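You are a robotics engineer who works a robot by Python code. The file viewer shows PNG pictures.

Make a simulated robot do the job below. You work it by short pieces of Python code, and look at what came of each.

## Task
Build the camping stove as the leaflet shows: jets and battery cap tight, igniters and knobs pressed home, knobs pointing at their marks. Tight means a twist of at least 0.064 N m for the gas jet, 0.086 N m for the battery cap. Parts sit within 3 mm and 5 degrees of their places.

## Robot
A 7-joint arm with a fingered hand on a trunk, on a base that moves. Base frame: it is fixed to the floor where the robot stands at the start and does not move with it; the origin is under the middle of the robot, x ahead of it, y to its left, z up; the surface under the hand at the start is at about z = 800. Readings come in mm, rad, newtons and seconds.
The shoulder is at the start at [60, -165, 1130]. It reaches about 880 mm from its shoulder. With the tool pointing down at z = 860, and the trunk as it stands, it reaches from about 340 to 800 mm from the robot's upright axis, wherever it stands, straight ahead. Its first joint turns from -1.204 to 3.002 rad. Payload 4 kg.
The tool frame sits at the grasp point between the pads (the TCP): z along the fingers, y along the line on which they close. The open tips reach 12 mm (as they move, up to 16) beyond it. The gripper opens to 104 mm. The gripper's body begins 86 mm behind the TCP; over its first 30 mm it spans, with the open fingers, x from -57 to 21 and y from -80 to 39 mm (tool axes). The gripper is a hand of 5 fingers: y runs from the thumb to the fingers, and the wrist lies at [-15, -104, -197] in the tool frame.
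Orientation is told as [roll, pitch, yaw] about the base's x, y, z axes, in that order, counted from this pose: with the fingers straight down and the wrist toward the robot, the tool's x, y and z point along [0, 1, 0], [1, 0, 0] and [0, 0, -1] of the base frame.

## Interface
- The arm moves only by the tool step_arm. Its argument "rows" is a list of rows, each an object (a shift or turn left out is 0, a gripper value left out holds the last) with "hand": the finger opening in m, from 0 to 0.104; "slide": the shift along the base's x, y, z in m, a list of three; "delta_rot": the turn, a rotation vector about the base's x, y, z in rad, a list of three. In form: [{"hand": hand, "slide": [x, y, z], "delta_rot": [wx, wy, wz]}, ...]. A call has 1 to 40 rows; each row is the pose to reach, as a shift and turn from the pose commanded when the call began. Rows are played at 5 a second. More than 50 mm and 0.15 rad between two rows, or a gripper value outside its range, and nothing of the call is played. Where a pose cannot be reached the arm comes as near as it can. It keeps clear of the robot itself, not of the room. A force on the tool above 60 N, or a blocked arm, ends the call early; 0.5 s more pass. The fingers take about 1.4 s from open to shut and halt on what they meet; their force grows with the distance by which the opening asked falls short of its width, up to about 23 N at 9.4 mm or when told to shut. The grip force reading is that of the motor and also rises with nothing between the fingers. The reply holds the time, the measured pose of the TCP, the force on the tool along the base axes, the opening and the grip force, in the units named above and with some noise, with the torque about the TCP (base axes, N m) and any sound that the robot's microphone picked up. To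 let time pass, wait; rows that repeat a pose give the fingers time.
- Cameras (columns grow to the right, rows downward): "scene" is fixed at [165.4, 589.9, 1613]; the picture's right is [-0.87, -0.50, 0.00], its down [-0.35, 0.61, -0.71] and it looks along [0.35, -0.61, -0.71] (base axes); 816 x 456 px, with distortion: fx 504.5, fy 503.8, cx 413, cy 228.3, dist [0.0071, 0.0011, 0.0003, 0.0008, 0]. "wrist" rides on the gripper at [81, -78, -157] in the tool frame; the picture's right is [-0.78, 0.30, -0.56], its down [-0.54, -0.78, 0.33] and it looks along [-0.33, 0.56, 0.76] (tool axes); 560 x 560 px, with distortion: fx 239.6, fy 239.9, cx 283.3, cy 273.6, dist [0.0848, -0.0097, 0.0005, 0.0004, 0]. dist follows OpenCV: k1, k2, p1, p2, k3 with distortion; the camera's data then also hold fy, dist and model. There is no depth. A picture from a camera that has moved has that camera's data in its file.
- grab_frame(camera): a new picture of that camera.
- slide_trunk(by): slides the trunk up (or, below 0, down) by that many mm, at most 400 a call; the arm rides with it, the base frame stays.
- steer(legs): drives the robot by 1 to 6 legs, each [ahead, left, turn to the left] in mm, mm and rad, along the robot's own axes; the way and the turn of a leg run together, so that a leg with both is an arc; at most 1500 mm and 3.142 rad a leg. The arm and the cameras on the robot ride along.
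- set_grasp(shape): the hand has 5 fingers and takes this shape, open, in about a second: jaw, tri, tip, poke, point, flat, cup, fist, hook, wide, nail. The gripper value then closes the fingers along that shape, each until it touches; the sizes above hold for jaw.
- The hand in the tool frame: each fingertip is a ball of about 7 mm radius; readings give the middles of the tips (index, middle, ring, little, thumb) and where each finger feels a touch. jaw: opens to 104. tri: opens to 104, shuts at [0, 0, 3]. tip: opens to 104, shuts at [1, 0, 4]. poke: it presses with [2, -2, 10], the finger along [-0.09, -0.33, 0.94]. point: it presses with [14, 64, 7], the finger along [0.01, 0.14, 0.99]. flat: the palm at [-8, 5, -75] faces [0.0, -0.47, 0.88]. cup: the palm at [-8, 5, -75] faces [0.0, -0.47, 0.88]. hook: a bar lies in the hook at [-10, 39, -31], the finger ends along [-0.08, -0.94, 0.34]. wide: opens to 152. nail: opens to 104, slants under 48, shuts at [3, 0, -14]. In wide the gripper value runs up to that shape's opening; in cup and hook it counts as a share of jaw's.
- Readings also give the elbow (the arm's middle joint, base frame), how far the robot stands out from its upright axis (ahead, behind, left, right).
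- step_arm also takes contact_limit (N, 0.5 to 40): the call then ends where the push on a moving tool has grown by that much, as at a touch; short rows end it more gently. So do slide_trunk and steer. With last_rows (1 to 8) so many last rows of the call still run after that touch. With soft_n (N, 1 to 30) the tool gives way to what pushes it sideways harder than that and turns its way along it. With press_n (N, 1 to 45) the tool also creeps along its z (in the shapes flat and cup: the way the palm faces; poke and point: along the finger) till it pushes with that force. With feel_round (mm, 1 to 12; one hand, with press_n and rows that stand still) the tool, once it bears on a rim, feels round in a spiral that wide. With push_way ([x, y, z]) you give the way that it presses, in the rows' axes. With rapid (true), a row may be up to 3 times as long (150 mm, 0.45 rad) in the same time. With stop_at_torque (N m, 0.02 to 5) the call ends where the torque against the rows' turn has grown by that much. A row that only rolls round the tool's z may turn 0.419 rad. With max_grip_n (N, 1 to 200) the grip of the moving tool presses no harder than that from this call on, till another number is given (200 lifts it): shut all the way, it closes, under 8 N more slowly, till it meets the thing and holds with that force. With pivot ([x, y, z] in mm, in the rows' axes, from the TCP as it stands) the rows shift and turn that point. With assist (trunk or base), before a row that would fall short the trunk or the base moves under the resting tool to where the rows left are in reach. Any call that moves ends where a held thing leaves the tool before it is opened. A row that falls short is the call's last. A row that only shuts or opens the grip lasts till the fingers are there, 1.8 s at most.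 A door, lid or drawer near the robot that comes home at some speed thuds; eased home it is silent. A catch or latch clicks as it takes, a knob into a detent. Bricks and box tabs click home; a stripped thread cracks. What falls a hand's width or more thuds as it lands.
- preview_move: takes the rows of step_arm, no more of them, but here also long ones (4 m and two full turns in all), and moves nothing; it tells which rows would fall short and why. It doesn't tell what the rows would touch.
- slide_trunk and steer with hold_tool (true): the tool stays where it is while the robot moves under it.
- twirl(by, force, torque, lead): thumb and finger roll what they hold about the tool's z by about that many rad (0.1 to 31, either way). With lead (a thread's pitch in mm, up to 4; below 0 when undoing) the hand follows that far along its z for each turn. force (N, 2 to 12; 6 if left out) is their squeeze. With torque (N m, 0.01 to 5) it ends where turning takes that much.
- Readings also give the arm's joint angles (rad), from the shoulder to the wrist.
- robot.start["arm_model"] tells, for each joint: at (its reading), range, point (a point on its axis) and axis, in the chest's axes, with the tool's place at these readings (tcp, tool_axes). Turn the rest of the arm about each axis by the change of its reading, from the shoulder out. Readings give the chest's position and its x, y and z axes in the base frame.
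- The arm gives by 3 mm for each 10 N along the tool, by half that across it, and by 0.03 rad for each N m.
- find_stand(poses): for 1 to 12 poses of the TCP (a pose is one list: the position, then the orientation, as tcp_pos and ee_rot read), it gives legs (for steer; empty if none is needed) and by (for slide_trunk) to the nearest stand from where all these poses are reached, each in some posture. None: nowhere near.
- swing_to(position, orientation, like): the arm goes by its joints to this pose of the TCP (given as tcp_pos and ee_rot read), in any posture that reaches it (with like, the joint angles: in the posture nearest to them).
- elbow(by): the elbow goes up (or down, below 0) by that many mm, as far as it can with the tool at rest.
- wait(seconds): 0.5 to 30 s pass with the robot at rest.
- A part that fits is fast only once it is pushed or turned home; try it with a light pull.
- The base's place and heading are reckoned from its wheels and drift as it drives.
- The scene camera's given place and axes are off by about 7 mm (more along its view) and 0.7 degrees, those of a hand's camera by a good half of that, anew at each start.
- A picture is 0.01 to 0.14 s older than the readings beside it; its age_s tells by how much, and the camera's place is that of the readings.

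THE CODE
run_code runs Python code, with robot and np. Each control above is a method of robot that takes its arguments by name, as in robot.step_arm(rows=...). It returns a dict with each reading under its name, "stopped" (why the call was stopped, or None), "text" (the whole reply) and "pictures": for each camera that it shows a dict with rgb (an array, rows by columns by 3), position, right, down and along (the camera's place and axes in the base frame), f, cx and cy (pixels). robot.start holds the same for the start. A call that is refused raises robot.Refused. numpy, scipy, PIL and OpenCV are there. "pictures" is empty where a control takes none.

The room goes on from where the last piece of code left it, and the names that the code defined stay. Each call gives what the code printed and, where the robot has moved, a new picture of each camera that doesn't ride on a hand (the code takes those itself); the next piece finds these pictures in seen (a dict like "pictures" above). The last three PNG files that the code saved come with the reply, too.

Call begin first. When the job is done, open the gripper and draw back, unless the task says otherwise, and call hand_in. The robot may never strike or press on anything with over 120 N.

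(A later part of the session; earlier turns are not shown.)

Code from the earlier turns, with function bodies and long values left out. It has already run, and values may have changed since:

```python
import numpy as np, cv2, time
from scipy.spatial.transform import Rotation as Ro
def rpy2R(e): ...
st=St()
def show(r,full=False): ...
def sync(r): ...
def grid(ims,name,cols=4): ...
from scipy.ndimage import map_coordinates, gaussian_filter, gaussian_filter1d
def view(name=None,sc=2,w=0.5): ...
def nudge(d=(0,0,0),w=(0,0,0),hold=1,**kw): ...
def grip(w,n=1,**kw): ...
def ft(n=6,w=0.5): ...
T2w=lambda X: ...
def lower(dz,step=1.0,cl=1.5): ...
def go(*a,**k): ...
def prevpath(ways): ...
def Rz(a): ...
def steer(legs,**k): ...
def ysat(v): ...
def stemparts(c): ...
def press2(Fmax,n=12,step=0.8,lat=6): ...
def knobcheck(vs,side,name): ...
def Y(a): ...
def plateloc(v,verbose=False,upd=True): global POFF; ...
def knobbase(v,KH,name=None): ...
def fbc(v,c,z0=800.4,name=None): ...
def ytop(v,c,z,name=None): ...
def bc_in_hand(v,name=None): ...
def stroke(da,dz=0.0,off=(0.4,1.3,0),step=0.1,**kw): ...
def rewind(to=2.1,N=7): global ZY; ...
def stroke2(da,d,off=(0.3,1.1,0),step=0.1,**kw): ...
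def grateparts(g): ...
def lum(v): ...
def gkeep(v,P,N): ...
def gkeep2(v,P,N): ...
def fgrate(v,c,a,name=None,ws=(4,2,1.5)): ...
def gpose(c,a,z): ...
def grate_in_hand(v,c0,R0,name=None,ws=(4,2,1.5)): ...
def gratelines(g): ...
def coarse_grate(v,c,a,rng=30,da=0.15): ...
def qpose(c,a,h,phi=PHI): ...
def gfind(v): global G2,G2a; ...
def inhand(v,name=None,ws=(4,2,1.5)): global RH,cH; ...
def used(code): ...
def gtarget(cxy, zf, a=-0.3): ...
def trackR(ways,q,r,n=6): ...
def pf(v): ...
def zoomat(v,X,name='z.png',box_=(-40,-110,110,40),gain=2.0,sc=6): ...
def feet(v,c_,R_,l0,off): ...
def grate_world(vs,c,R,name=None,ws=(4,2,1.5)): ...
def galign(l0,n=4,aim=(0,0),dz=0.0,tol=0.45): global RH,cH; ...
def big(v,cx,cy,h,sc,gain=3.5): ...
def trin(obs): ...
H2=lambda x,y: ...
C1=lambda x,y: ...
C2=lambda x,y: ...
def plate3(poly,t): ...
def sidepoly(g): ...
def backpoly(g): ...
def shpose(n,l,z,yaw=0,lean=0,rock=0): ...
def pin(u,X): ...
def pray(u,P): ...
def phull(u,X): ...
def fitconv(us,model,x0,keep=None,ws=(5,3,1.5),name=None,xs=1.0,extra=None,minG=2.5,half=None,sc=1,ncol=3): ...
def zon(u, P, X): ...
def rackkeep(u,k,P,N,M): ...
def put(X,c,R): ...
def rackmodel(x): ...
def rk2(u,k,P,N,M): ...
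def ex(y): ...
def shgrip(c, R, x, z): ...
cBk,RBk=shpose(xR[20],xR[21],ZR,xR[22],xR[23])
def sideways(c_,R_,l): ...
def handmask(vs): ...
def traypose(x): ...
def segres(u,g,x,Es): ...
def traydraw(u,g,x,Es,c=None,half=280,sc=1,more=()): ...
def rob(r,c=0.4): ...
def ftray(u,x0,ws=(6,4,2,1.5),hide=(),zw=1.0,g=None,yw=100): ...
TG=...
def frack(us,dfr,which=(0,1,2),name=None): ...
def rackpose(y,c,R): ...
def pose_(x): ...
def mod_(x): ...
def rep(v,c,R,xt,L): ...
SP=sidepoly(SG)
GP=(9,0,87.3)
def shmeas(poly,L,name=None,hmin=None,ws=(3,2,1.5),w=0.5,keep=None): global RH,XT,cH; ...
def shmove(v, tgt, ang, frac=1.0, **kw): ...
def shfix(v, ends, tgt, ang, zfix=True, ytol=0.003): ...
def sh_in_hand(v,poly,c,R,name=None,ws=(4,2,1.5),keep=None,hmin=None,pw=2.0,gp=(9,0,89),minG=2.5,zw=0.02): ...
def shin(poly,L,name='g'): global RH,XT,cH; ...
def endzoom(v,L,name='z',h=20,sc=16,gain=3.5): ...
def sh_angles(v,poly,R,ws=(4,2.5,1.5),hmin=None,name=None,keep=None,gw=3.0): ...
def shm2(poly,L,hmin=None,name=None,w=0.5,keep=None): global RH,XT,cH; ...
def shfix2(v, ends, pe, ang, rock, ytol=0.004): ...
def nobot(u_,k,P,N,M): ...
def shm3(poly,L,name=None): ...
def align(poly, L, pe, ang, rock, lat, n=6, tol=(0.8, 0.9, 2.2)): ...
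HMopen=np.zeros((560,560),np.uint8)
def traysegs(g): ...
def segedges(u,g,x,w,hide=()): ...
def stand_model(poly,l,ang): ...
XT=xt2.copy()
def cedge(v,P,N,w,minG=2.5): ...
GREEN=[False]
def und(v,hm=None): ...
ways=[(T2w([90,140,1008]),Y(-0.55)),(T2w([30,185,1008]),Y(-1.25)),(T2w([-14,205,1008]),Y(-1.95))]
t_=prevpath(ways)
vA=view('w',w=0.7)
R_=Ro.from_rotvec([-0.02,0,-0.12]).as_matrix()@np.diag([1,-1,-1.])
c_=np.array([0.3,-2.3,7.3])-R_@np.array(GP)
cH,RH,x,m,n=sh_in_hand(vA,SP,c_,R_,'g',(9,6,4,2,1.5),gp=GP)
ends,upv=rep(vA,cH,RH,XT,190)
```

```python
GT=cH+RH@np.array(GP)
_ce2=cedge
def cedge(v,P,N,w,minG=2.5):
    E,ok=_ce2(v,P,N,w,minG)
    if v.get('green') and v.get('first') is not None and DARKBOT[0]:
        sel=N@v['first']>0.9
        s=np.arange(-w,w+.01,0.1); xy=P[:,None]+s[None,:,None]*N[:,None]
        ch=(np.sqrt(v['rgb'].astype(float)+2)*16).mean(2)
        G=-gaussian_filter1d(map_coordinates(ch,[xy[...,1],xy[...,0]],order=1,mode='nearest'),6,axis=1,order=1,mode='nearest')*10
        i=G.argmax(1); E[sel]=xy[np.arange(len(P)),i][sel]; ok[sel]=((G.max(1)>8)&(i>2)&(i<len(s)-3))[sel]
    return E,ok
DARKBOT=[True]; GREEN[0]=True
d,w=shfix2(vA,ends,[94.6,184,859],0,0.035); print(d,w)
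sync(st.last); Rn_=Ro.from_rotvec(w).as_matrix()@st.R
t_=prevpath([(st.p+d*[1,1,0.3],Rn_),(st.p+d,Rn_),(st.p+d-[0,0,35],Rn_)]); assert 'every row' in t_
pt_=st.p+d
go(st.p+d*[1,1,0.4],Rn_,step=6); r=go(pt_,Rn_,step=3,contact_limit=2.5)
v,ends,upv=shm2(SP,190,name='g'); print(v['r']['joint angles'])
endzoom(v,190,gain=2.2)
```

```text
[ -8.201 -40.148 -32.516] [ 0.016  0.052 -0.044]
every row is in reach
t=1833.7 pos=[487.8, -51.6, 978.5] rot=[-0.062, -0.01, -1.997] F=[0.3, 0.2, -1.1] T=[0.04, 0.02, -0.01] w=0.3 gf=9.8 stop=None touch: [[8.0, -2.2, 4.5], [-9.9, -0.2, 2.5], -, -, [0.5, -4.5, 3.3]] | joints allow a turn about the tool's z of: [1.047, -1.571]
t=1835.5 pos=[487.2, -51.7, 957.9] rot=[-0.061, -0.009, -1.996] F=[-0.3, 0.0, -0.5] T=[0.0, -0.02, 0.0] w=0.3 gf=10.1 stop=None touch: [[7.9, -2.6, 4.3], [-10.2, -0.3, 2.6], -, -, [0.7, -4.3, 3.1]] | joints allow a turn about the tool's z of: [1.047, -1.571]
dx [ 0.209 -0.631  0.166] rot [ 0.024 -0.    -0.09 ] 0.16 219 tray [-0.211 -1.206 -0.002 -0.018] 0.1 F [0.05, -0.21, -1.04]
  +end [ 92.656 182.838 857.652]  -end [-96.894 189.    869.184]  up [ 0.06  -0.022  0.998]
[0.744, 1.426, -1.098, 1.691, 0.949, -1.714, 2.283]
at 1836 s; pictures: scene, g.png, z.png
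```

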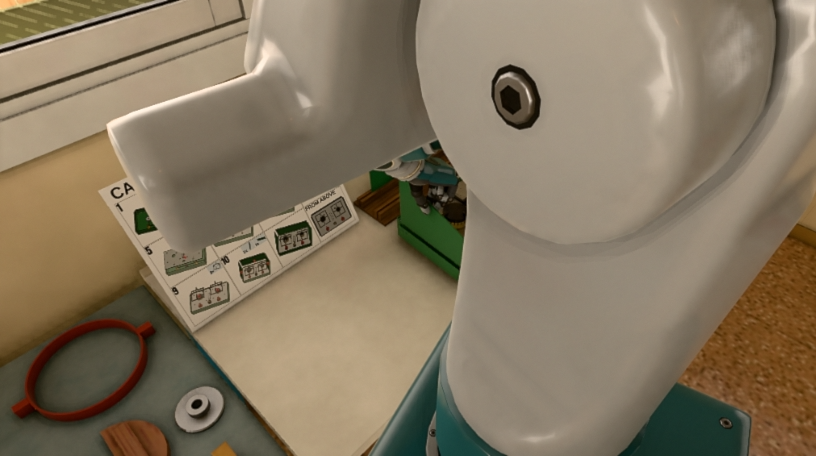

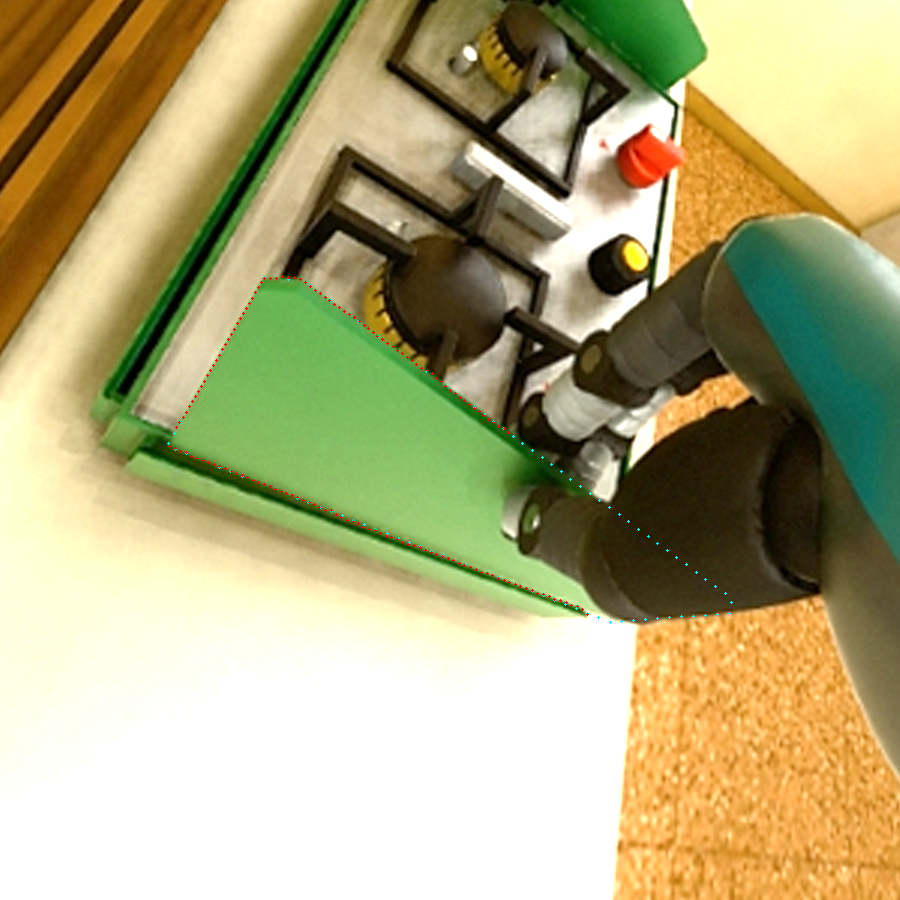

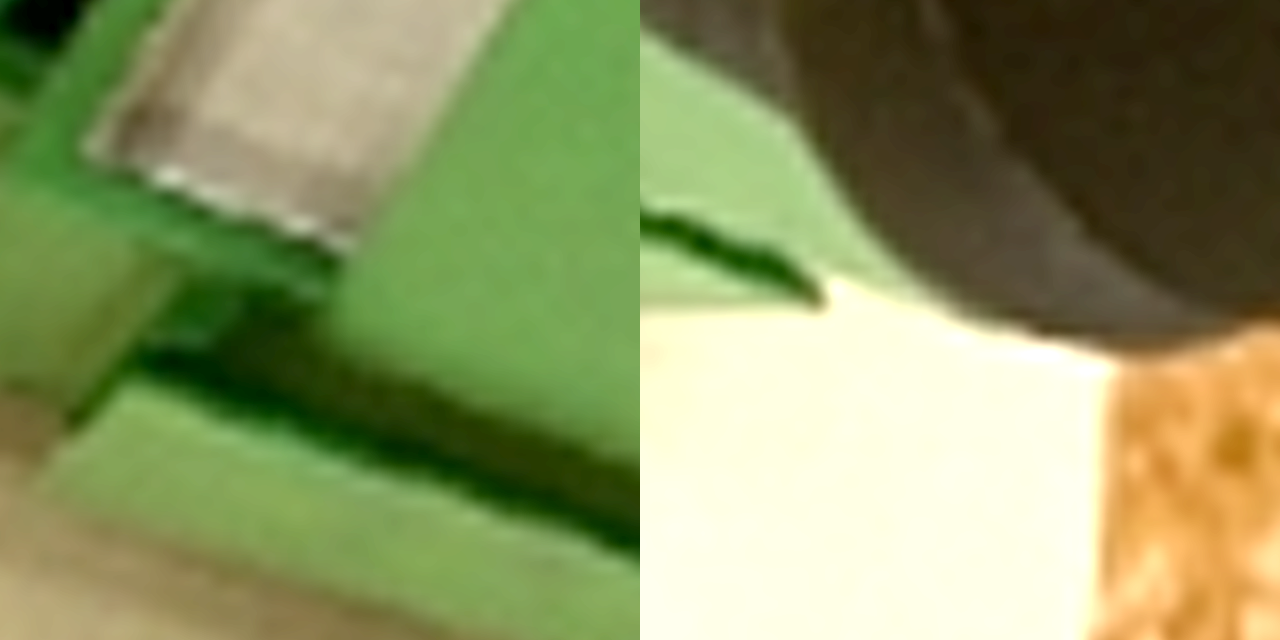

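```python
def align(poly,L,pe,ang,rock,lat,n=6,tol=(0.8,0.9,2.2),meas_=None):
    meas_=meas_ or shm3
    v,ends,upv=meas_(poly,L)
    for i in range(n):
        e=np.array(pe)-ends[0]; e2=pe[lat]-ends[1][lat]
        if abs(e[1-lat])<tol[0] and abs(e[lat])<tol[1] and abs(e2)<tol[2] and abs(e[2])<2.5: return v,ends,True
        d,w=shfix2(v,ends,pe,ang,rock,0.008); print('move',d,w)
        r=nudge(d,w,hold=1)
        v,ends,upv=meas_(poly,L)
    return v,ends,False
v,ends,ok=align(SP,190,[94.6,183.3,854],0,0.04,1,meas_=shm2)
endzoom(v,190,'z0',gain=2.2)
if ok:
    sync(st.last); r=lower(ends[0][2]-843.5,step=1.6,cl=2.5)
    v,ends,upv=shm3(SP,190,'g')
    endzoom(v,190,gain=2.2)
```

```text
dx [ 0.269 -0.904  0.155] rot [ 0.026  0.027 -0.129] 0.2 218 tray [-0.206 -1.27  -0.002  0.023] 0.11 F [-0.17, 0.09, -0.42]
  +end [ 95.36  186.484 860.041]  -end [-94.533 185.265 866.296]  up [ 0.033 -0.023  0.999]
move [-1.671 -2.815 -6.041] [0. 0. 0.]
dx [ 0.343 -0.735  0.163] rot [ 0.016  0.026 -0.13 ] 0.11 220 tray [-0.132  0.164 -0.002 -0.1  ] 0.11 F [0.22, -0.1, -0.74]
  +end [ 94.433 182.148 853.721]  -end [-95.458 180.843 860.008]  up [ 0.033 -0.014  0.999]
move [0.502 1.05  0.279] [0. 0. 0.]
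dx [ 0.335 -0.63   0.162] rot [ 0.017  0.026 -0.131] 0.11 217 tray [ 0.196 -0.193 -0.004 -0.111] 0.2 F [-0.22, 0.3, -1.01]
  +end [ 94.261 182.763 853.354]  -end [-95.622 181.149 859.822]  up [ 0.034 -0.013  0.999]
[484.8, -52.5, 942.0] [0.5, -0.5, -1.0] None
dx [ 0.22   0.04  -0.028] rot [-0.08   0.038 -0.096] 0.1 137 tray [-0.011  0.315 -0.003 -0.088] 0.19 F [-0.1, -0.3, -0.56]
  +end [ 94.169 171.816 844.973]  -end [-95.701 176.615 850.125]  up [0.029 0.085 0.996]
at 1841 s; pictures: scene, z0.png, g.png, z.png
```

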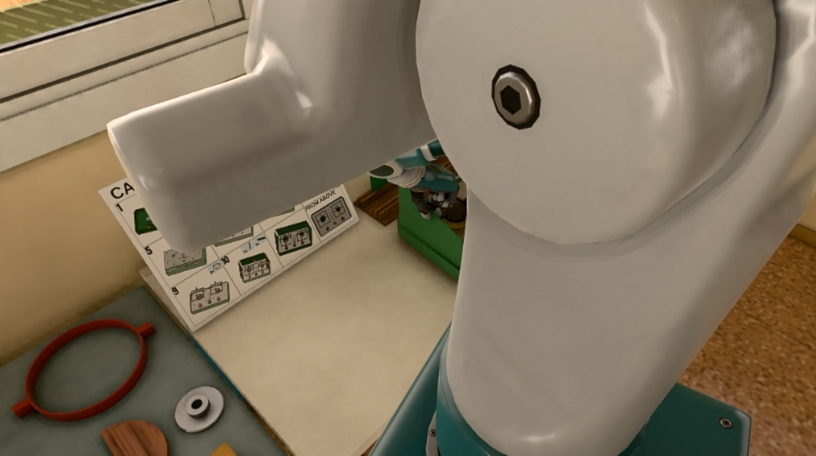

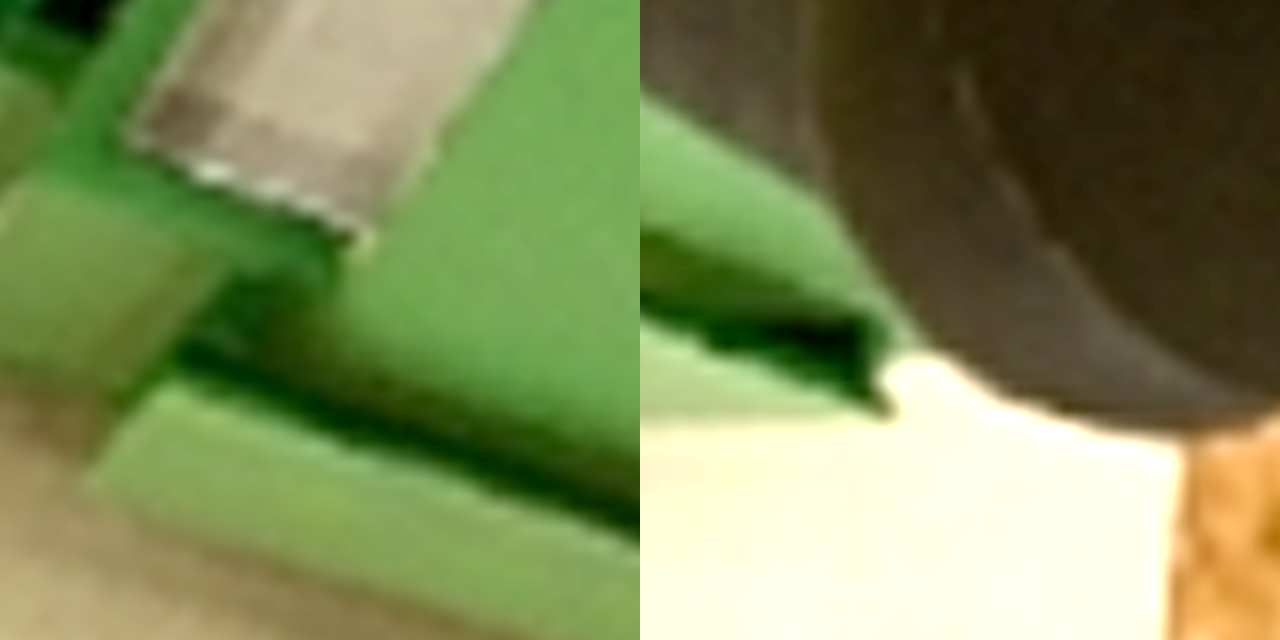

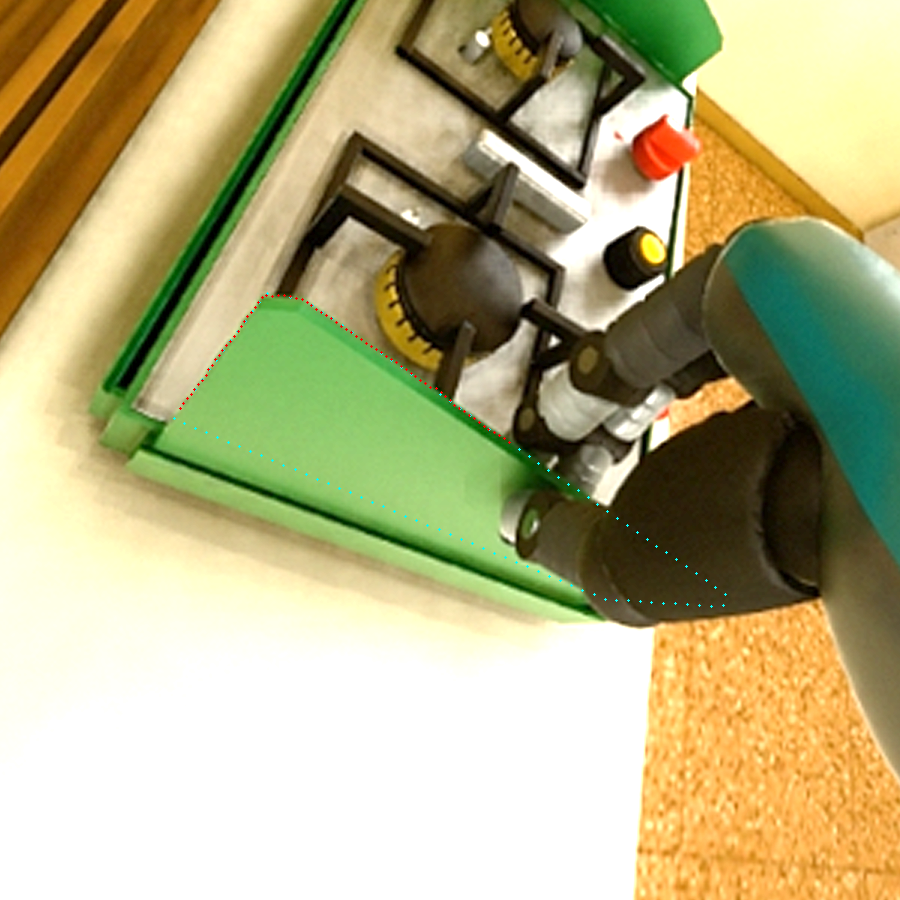

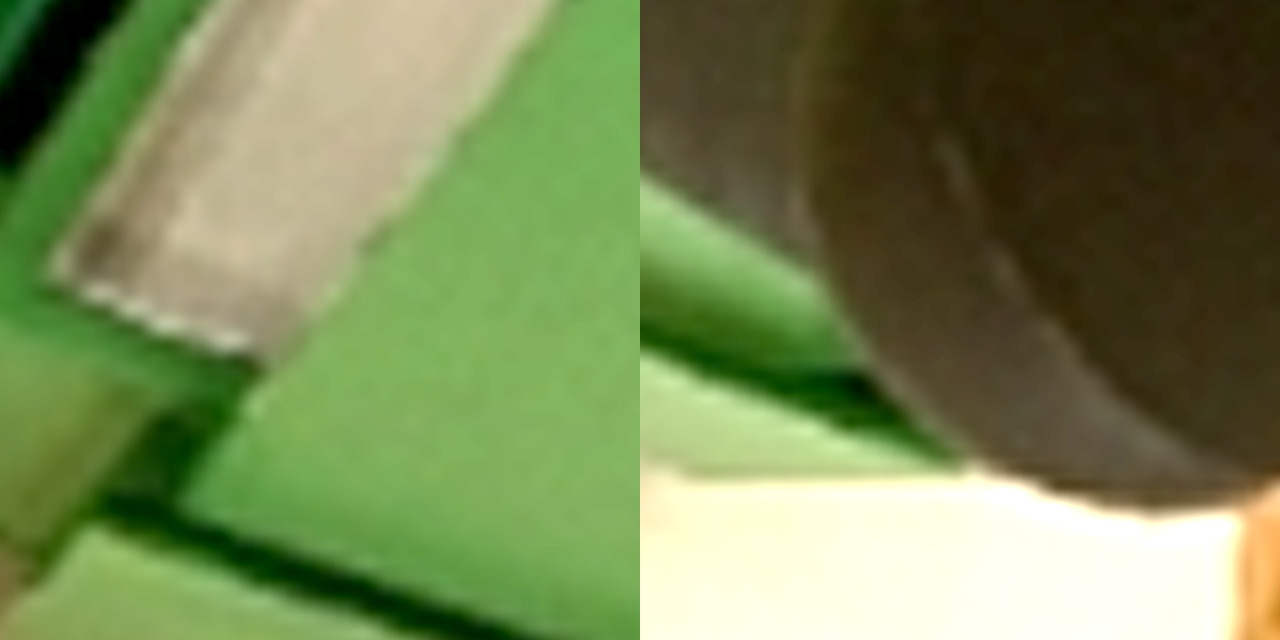

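```python
F_,T_,_=ft(3); print(F_,T_)
v=view('w'); print(v['r']['touch'],v['r']['fingertips'])
R_=Ro.from_rotvec([0.017,0.04,-0.131]).as_matrix()@np.diag([1,-1,-1.]); c_=GT+[0.3,-0.6,0]-R_@np.array(GP)
for zw_ in(3.0,0.02):
    c2_,R2_,x,m,n=sh_in_hand(v,SP,c_,R_,'g',(6,4,2,1.5),gp=GP,zw=zw_); print(m,n,c2_+R2_@np.array(GP),Ro.from_matrix(R2_@np.diag([1,-1,-1.])).as_rotvec())
    rep(v,c2_,R2_,XT,190)
```

```text
[ 0.2    0.267 -1.2  ] [-0.023  0.023 -0.013]
[[9.7, -2.7, 4.3], [-10.0, -1.2, 3.1], None, None, [1.4, -5.1, 2.5]] [[9.3, 1.2, 4.3], [-9.1, 4.1, 3.4], [-25.6, -3.4, -65.3], [-36.6, -6.2, -70.3], [0.4, -10.2, 2.8]]
0.20548770786311576 218 [ 0.934 -3.671  8.299] [ 0.001  0.006 -0.117]
  +end [ 92.544 182.208 841.977]  -end [-97.167 183.321 852.393]  up [0.055 0.002 0.998]
0.04787277866516604 217 [ 1.082 -2.52  11.212] [ 0.007  0.008 -0.116]
  +end [ 92.65  181.474 839.314]  -end [-97.09  182.749 849.165]  up [ 0.052 -0.004  0.999]
at 1843 s; pictures: scene, w.png, g.png
```

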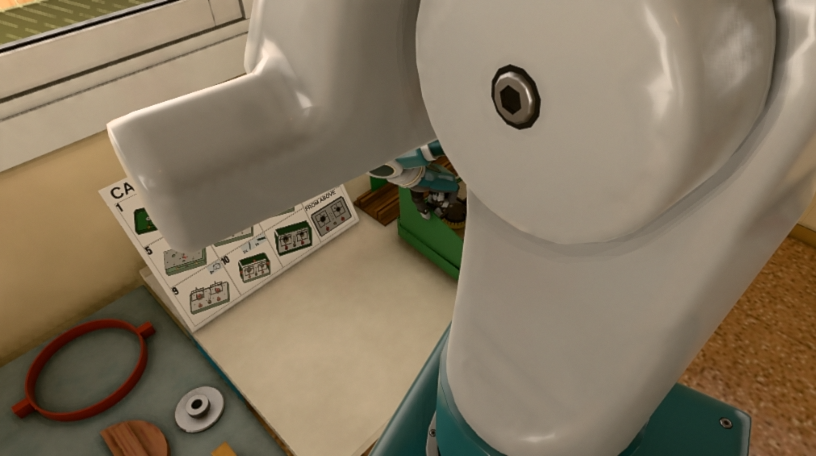

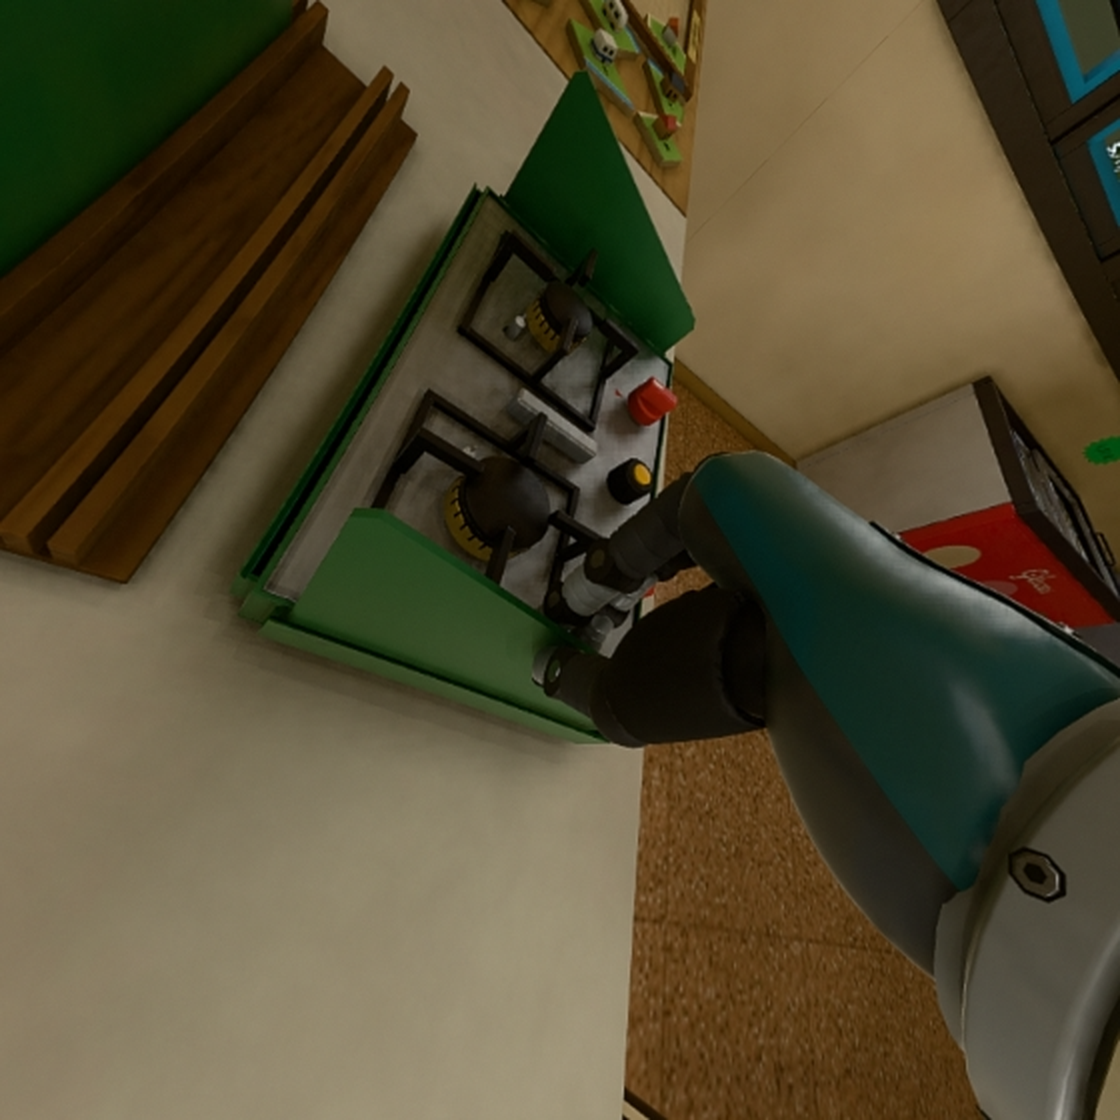

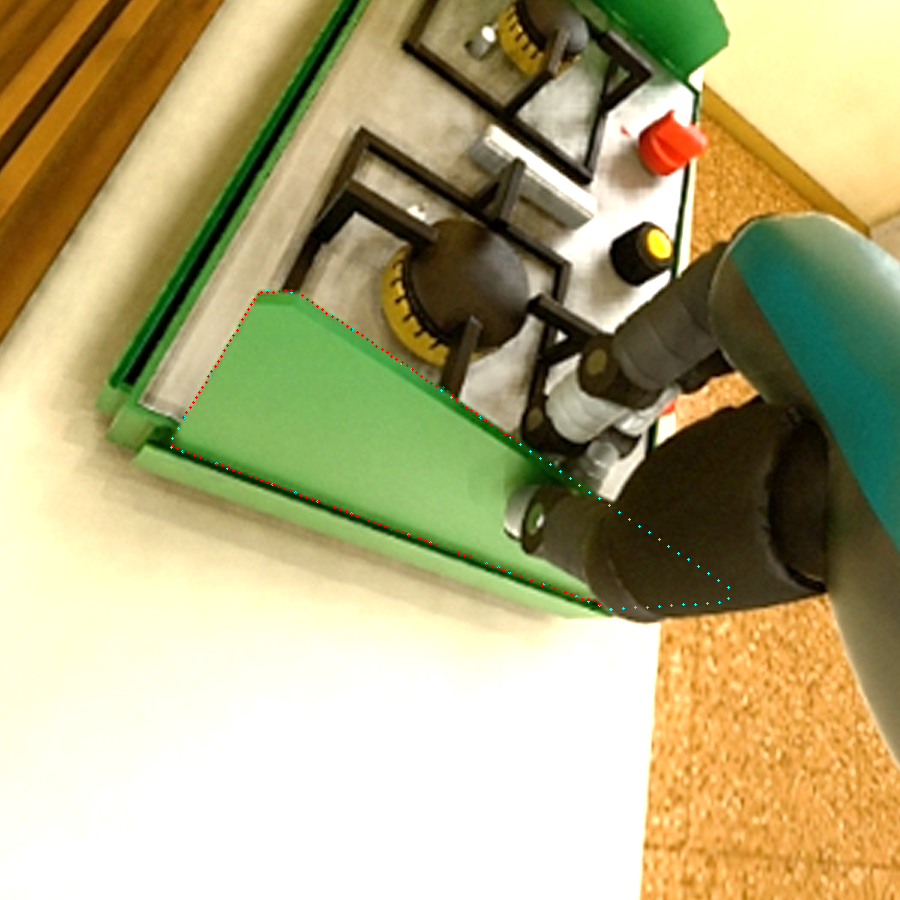

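```python
YP=-3.5; GT=np.array([0.9,-3.6,8.6])
cH,RH,x,m,n=sh_angles(v,SP,R2_); ends,upv=rep(v,cH,RH,XT,190)
r=nudge(Rz(-0.3)@np.array([95.4-ends[0][0],0,0]),hold=1,contact_limit=2.5)
v,ends,upv=shm2(SP,190,name='g')
if ends[1][0]>-95.6:
    d,w=shfix2(v,ends,[95.3,ends[0][1],841],0,0.005,0.012); print(d,w)
    sync(st.last)
    r=go(st.p+d,Ro.from_rotvec(w).as_matrix()@st.R,step=1.0,rstep=0.008,contact_limit=2.5)
    v,ends,upv=shm2(SP,190,name='g')
endzoom(v,190,gain=2.2)
```

```text
+end [ 92.84  182.095 841.883]  -end [-96.899 183.386 851.747]  up [0.052 0.002 0.999]
dx [ 0.053 -0.075  0.022] rot [ 0.006  0.009 -0.118] 0.06 218 tray [ 0.403  0.022 -0.003  0.016] 0.11 F [0.23, -0.02, -0.78]
  +end [ 95.631 182.054 842.185]  -end [-94.113 182.887 852.008]  up [ 0.052 -0.004  0.999]
[-4.702  1.468 -5.134] [-0.014 -0.045  0.   ]
t=1846.2 pos=[481.4, -52.0, 938.6] rot=[-0.017, -0.001, -1.998] F=[0.5, 0.2, -0.8] T=[-0.02, -0.01, 0.01] w=0.3 gf=9.2 stop=None touch: [[7.2, -2.4, 4.3], [-9.4, -1.1, 2.4], -, -, [1.3, -5.1, 2.7]] | joints allow a turn about the tool's z of: [1.047, -1.745]
dx [-0.488  0.699 -0.129] rot [ 0.001  0.007 -0.119] 0.12 210 tray [-0.83  -0.061 -0.004 -0.036] 0.11 F [0.2, 0.03, -0.75]
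  +end [ 94.053 181.427 842.168]  -end [-95.936 182.173 844.045]  up [ 0.01  -0.002  1.   ]
at 1847 s; pictures: scene, g.png, z.png
```

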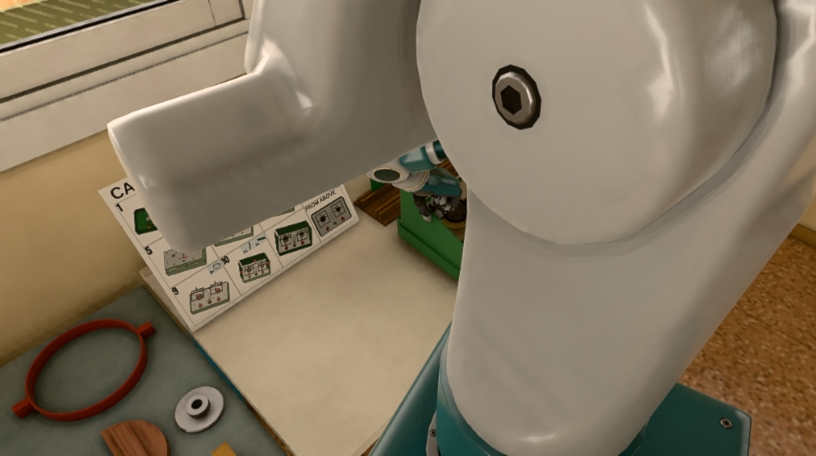

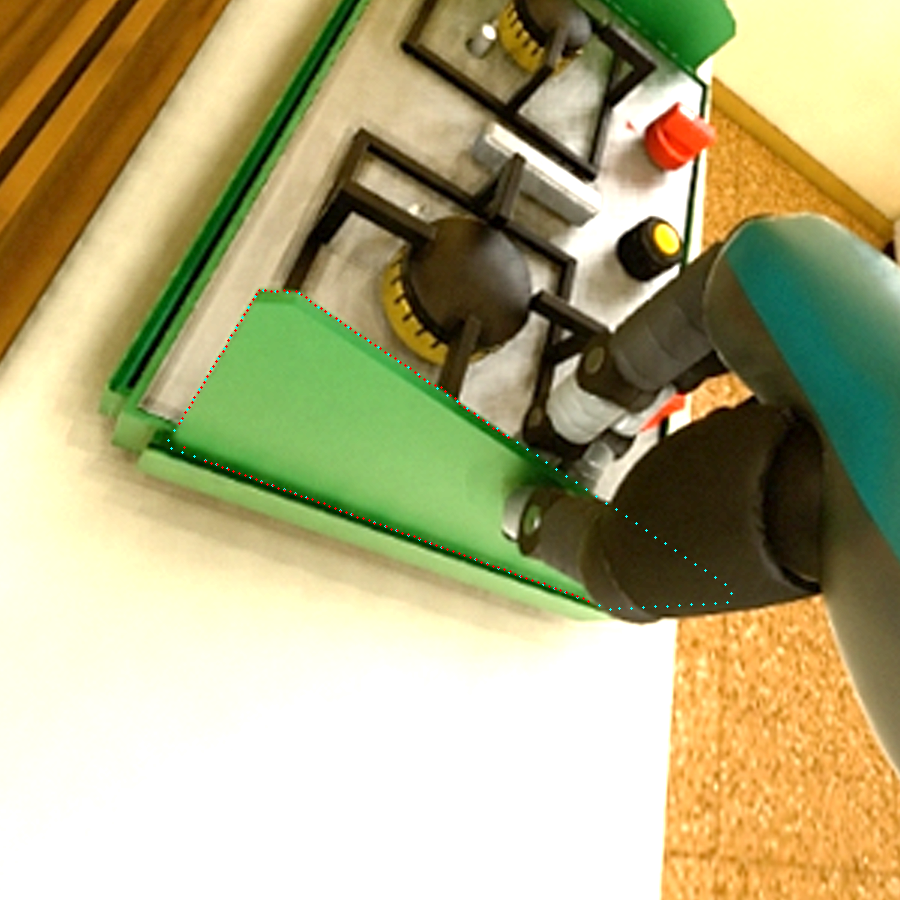

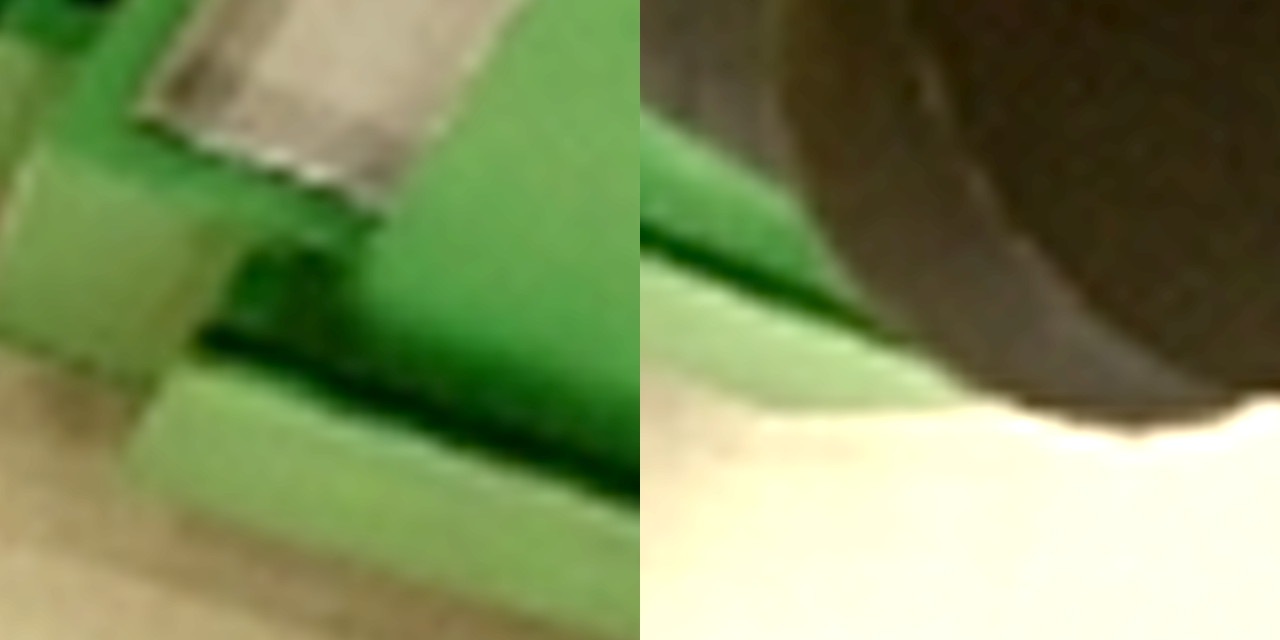

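```python
r=nudge(Rz(-0.3)@np.array([0.8,0.4,-1]),hold=1,contact_limit=2.5); sync(r); z0_=st.p[2]
r=lower(12,step=1.6,cl=2.5)
v=view(); print(v['r']['mean force'],v['r']['torque'],v['p'])
if not r['stopped']:
    r=lower(12,step=1.2,cl=2.2)
    F_,T_,_=ft(2); print(F_,T_)
v=view('w'); print(v['p'], 'bottom z about',v['p'][2]-87.3-GT[2])
```

```text
[484.7, -52.5, 923.8] [-0.3, 0.3, -1.1] None
[-0.15, 0.06, -1.21] [0.01, -0.02, 0.0] [483.611 -53.317 923.767]
t=1852.4 pos=[483.8, -53.3, 915.8] rot=[-0.017, -0.001, -1.998] F=[-1.1, 0.7, 0.1] T=[0.04, 0.01, -0.03] w=0.3 gf=9.9 stop=stopped in row 10: the force on the tool changed by as much as was asked; the commanded pose now lies on the row's line, as far along as the tool got touch: [[7.9, -2.8, 4.1], [-10.0, -0.8, 2.9], -, -, [-0.3, -5.6, 2.9]] | joints allow a turn about the tool's z of: [1.047, -1.745] | stopped in row 10: the force on the tool changed by as much as was asked; the commanded pose now lies on the row's line, as far along as the tool got
[483.8, -53.3, 915.8] [-1.1, 0.7, 0.1] stopped in row 10: the force on the tool changed by as much as was asked; the commanded pose now lies on the row's line, as far along as the tool got
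[-1.9  0.4  0.1] [0.    0.02  0.005]
[483.801 -53.21  916.036] bottom z about 820.1364147302503
at 1854 s; pictures: scene, w.png
```

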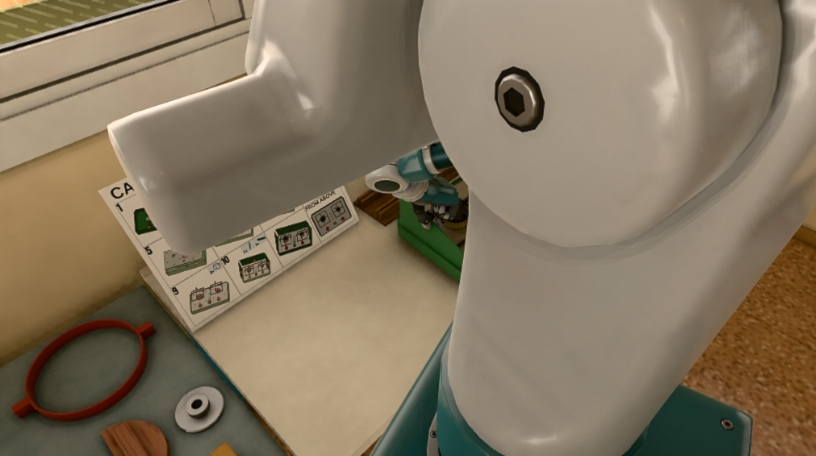

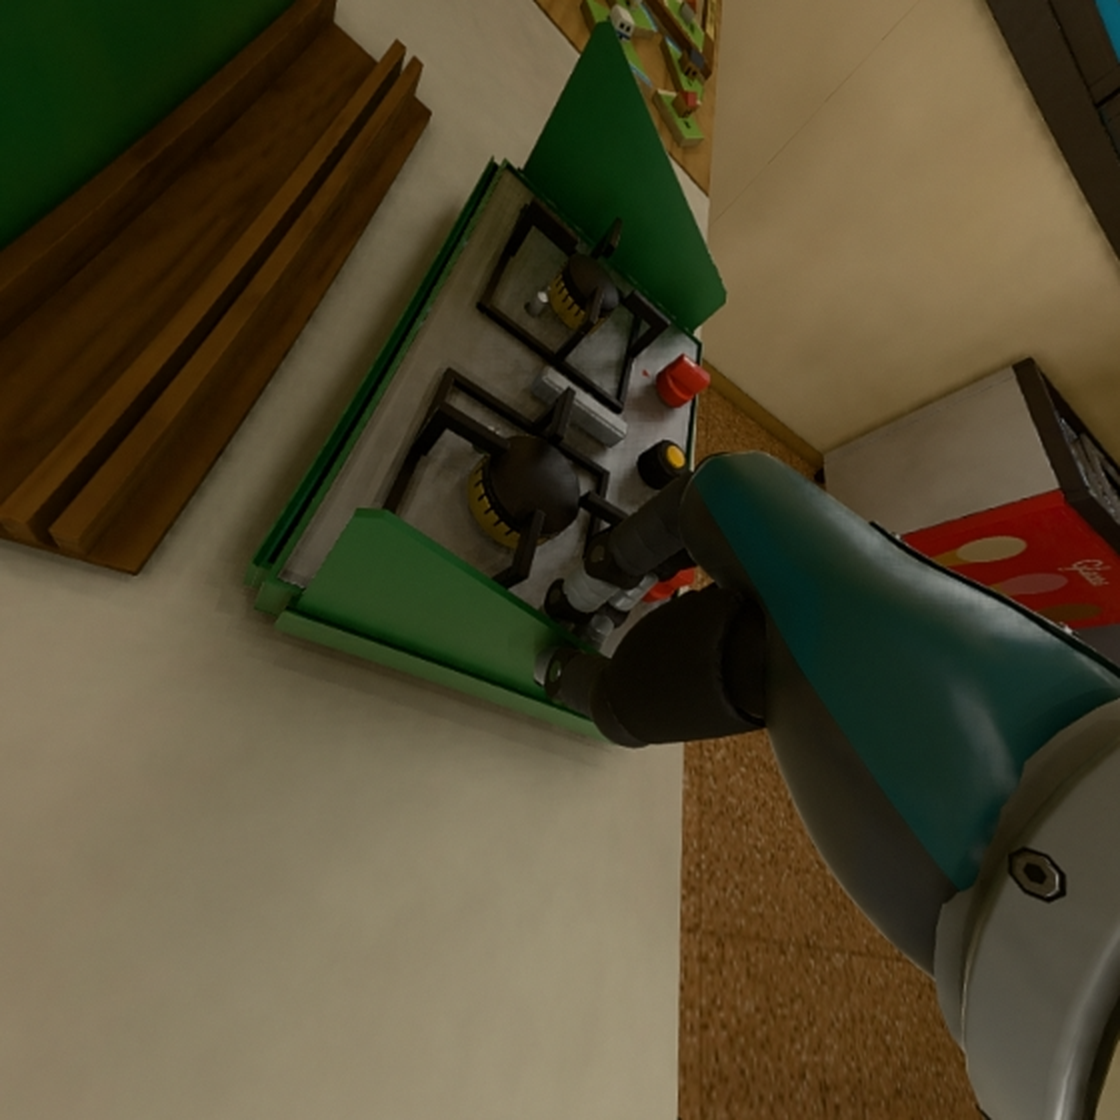

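```python
r=nudge(Rz(-0.3)@np.array([-0.8,0,0]),hold=2); show(r)
r=press2(2.5,n=4,step=0.6)
grip(20,3)
sync(st.last)
r=go(st.p+[0,0,28],step=4,contact_limit=2.5)
r=go(st.p+[0,0,55],step=10)
HM=HMopen
vL=view('w')
```

```text
t=1854.6 pos=[483.4, -53.2, 915.7] rot=[-0.017, -0.001, -1.998] F=[0.2, -0.1, -1.9] T=[0.0, -0.03, 0.0] w=0.3 gf=10.0 stop=None mean force: [-0.93, 0.55, -0.73] | touch: [[8.7, -3.1, 4.2], [-9.7, -1.3, 1.8], -, -, [1.2, -4.5, 3.6]] | joints allow a turn about the tool's z of: [1.047, -1.745]
[483.2, -50.8, 914.8] -1.998 [0.18, -0.14, -1.07] 0.3 []
[483.3, -51.1, 914.3] -1.998 [-0.5, 0.17, 0.71] 0.3 []
[484.0, -52.5, 914.0] -1.998 [0.4, -0.36, 2.23] 0.3 []
[483.3, -52.3, 914.2] -1.998 [-0.5, -0.25, 3.89] 0.3 []
t=1860.2 pos=[483.7, -52.6, 914.3] rot=[-0.017, -0.001, -1.998] F=[0.5, -0.1, -0.1] T=[0.0, 0.03, 0.02] w=19.6 gf=0.1 stop=None mean force: [-0.42, 0.12, 0.38] | joints allow a turn about the tool's z of: [1.047, -1.745]
t=1862.2 pos=[483.0, -53.3, 940.0] rot=[-0.017, -0.001, -1.998] F=[0.6, -0.9, 1.0] T=[0.04, 0.02, -0.02] w=19.6 gf=0.0 stop=None joints allow a turn about the tool's z of: [1.047, -1.745]
t=1863.7 pos=[484.3, -52.5, 995.4] rot=[-0.017, -0.001, -1.998] F=[0.5, 0.9, -0.4] T=[-0.02, 0.0, 0.01] w=19.6 gf=0.1 stop=None joints allow a turn about the tool's z of: [1.047, -1.571]
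at 1864 s; pictures: scene, w.png
```

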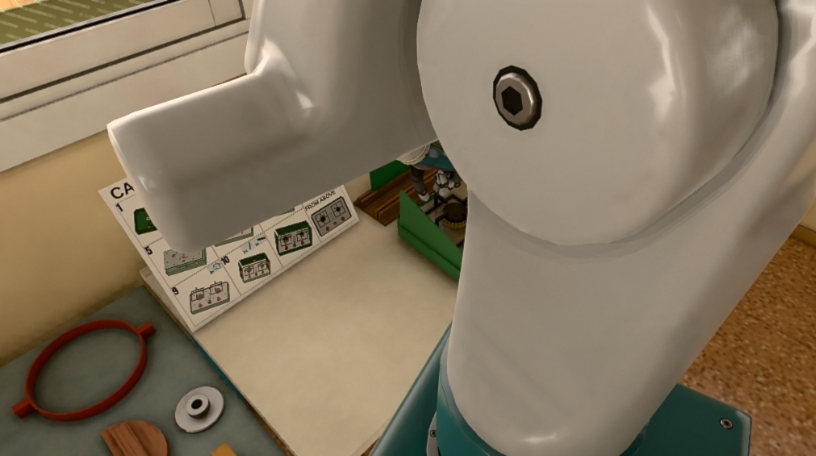

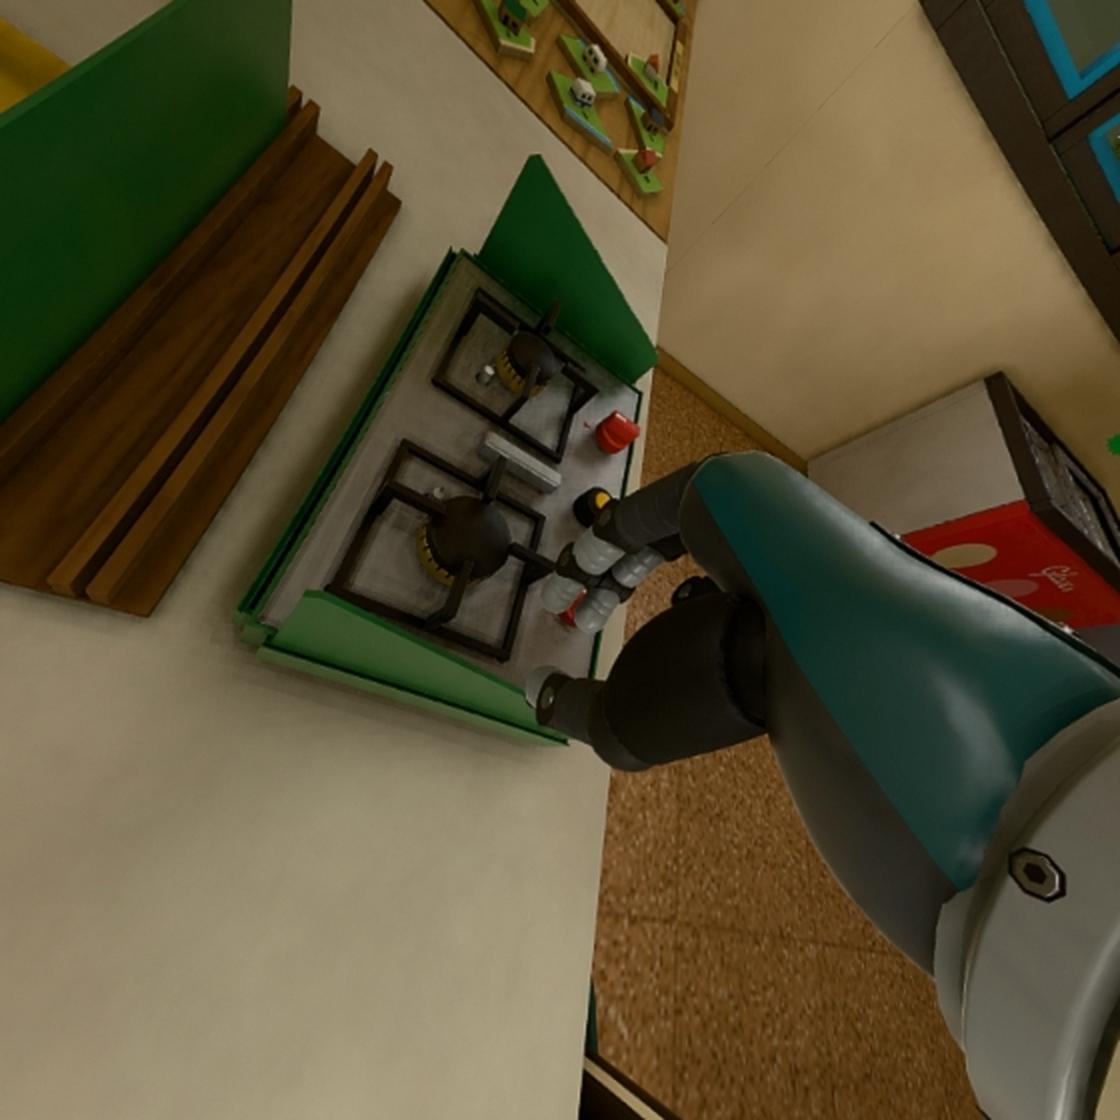

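```python
GREEN[0]=False
go(T2w([20,180,1040]),Y(-1.1),step=20); r=go([540,-80,1045],Y(-0.3),step=25)
r=steer([[-100,-490,0]])
print(r['joint angles'],r['chest position'],r['elbow'])
p,R=shgrip(cBk,RBk,0,112)
prevpath([(p+[0,0,80],R),(p,R),(p+[0,0,80],R),(T2w([120,0,1000]),Y(-0.3)),(T2w([88,0,980]),rpy2R([0.05,0,-0.4])),(T2w([88,0,935]),Y(-0.3))])
```

```text
t=1866.2 pos=[515.0, -62.2, 1039.5] rot=[0.006, 0.0, -1.096] F=[-0.5, 0.1, -0.9] T=[-0.01, 0.0, 0.01] w=19.6 gf=0.0 stop=None joints allow a turn about the tool's z of: [1.92, -0.698]
t=1868.2 pos=[539.7, -79.6, 1043.9] rot=[0.006, 0.004, -0.299] F=[0.2, -0.7, 0.7] T=[0.01, 0.03, 0.01] w=19.6 gf=0.0 stop=None joints allow a turn about the tool's z of: [2.967, 0.0]
t=1872.8 pos=[432.3, -578.0, 1043.0] rot=[0.01, 0.006, -0.307] F=[-0.4, -0.3, 0.1] T=[-0.02, 0.01, 0.03] w=19.6 gf=0.1 stop=None 
[15.3, -4.6, -0.006]
[0.716, 1.817, -1.11, 1.693, 1.511, -0.553, 0.335] [17.7, -8.3, 1309.2] [36.4, -502.2, 1365.7]
every row is in reach
at 1873 s; pictures: scene
```

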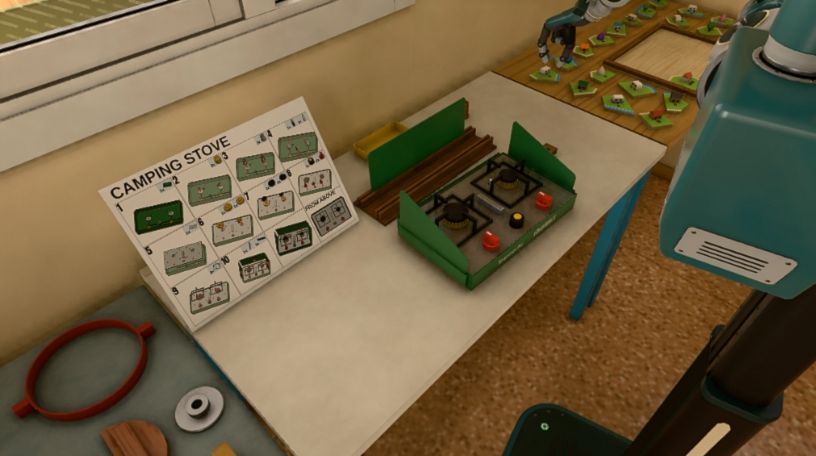

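```python
go(T2w([60,-100,1030]),Y(-0.3),step=25); go(T2w([88,0,990]),Y(-0.3),step=20)
d5=view('d5'); print(d5['r']['joint angles'],d5['r']['elbow'])
def sides(xt):
    ct,Rt_=traypose(xt); out=[]
    for s in(1,-1):
        X=put(SP,ct+Rt_@np.array([0,s*182.7,821.5]),Rt_); X[:,2]=np.maximum(X[:,2],849); 
        out.append(np.vstack([X+Rt_[:,1]*3,X-Rt_[:,1]*3]))
    return out
SKIP=[20,6,13]
u=und(d5); xt,Es,m,n=ftray(u,[2,0,0,0],(9,6,4,2,1.5),zw=2); print(xt,m,n,[(i,len(e)) for i,e in Es]); ims=[traydraw(u,TG,xt,Es)]
y,m,n=frack([u],xt[:2]-[1.7,3.6],which=(2,),name='g'); print(y,m,n)
grid(ims,'z',1)
```

```text
t=1875.6 pos=[471.7, -341.1, 1029.9] rot=[0.0, 0.001, -0.301] F=[0.5, -0.1, -0.6] T=[-0.01, -0.01, 0.04] w=19.6 gf=0.1 stop=None joints allow a turn about the tool's z of: [1.92, -3.84]
t=1877.2 pos=[528.1, -253.4, 990.7] rot=[0.0, 0.001, -0.301] F=[-0.3, 0.6, 0.5] T=[0.0, 0.02, -0.01] w=19.6 gf=0.0 stop=None joints allow a turn about the tool's z of: [1.92, -3.84]
[0.808, 1.108, -1.049, 2.073, 0.597, -1.33, 1.248] [203.3, -469.3, 1196.9]
[ 2.805 -5.103 -0.006 -0.065] 0.0999393714598108 398 [(1, 158), (2, 72), (3, 23), (4, 114), (7, 4), (8, 3), (11, 4), (12, 4), (14, 4), (15, 4), (18, 4), (19, 4)]
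[ 0.614 -9.3   -0.01   0.055] 0.09278880454713434 96
at 1878 s; pictures: scene, d5.png, g.png, z.png
```

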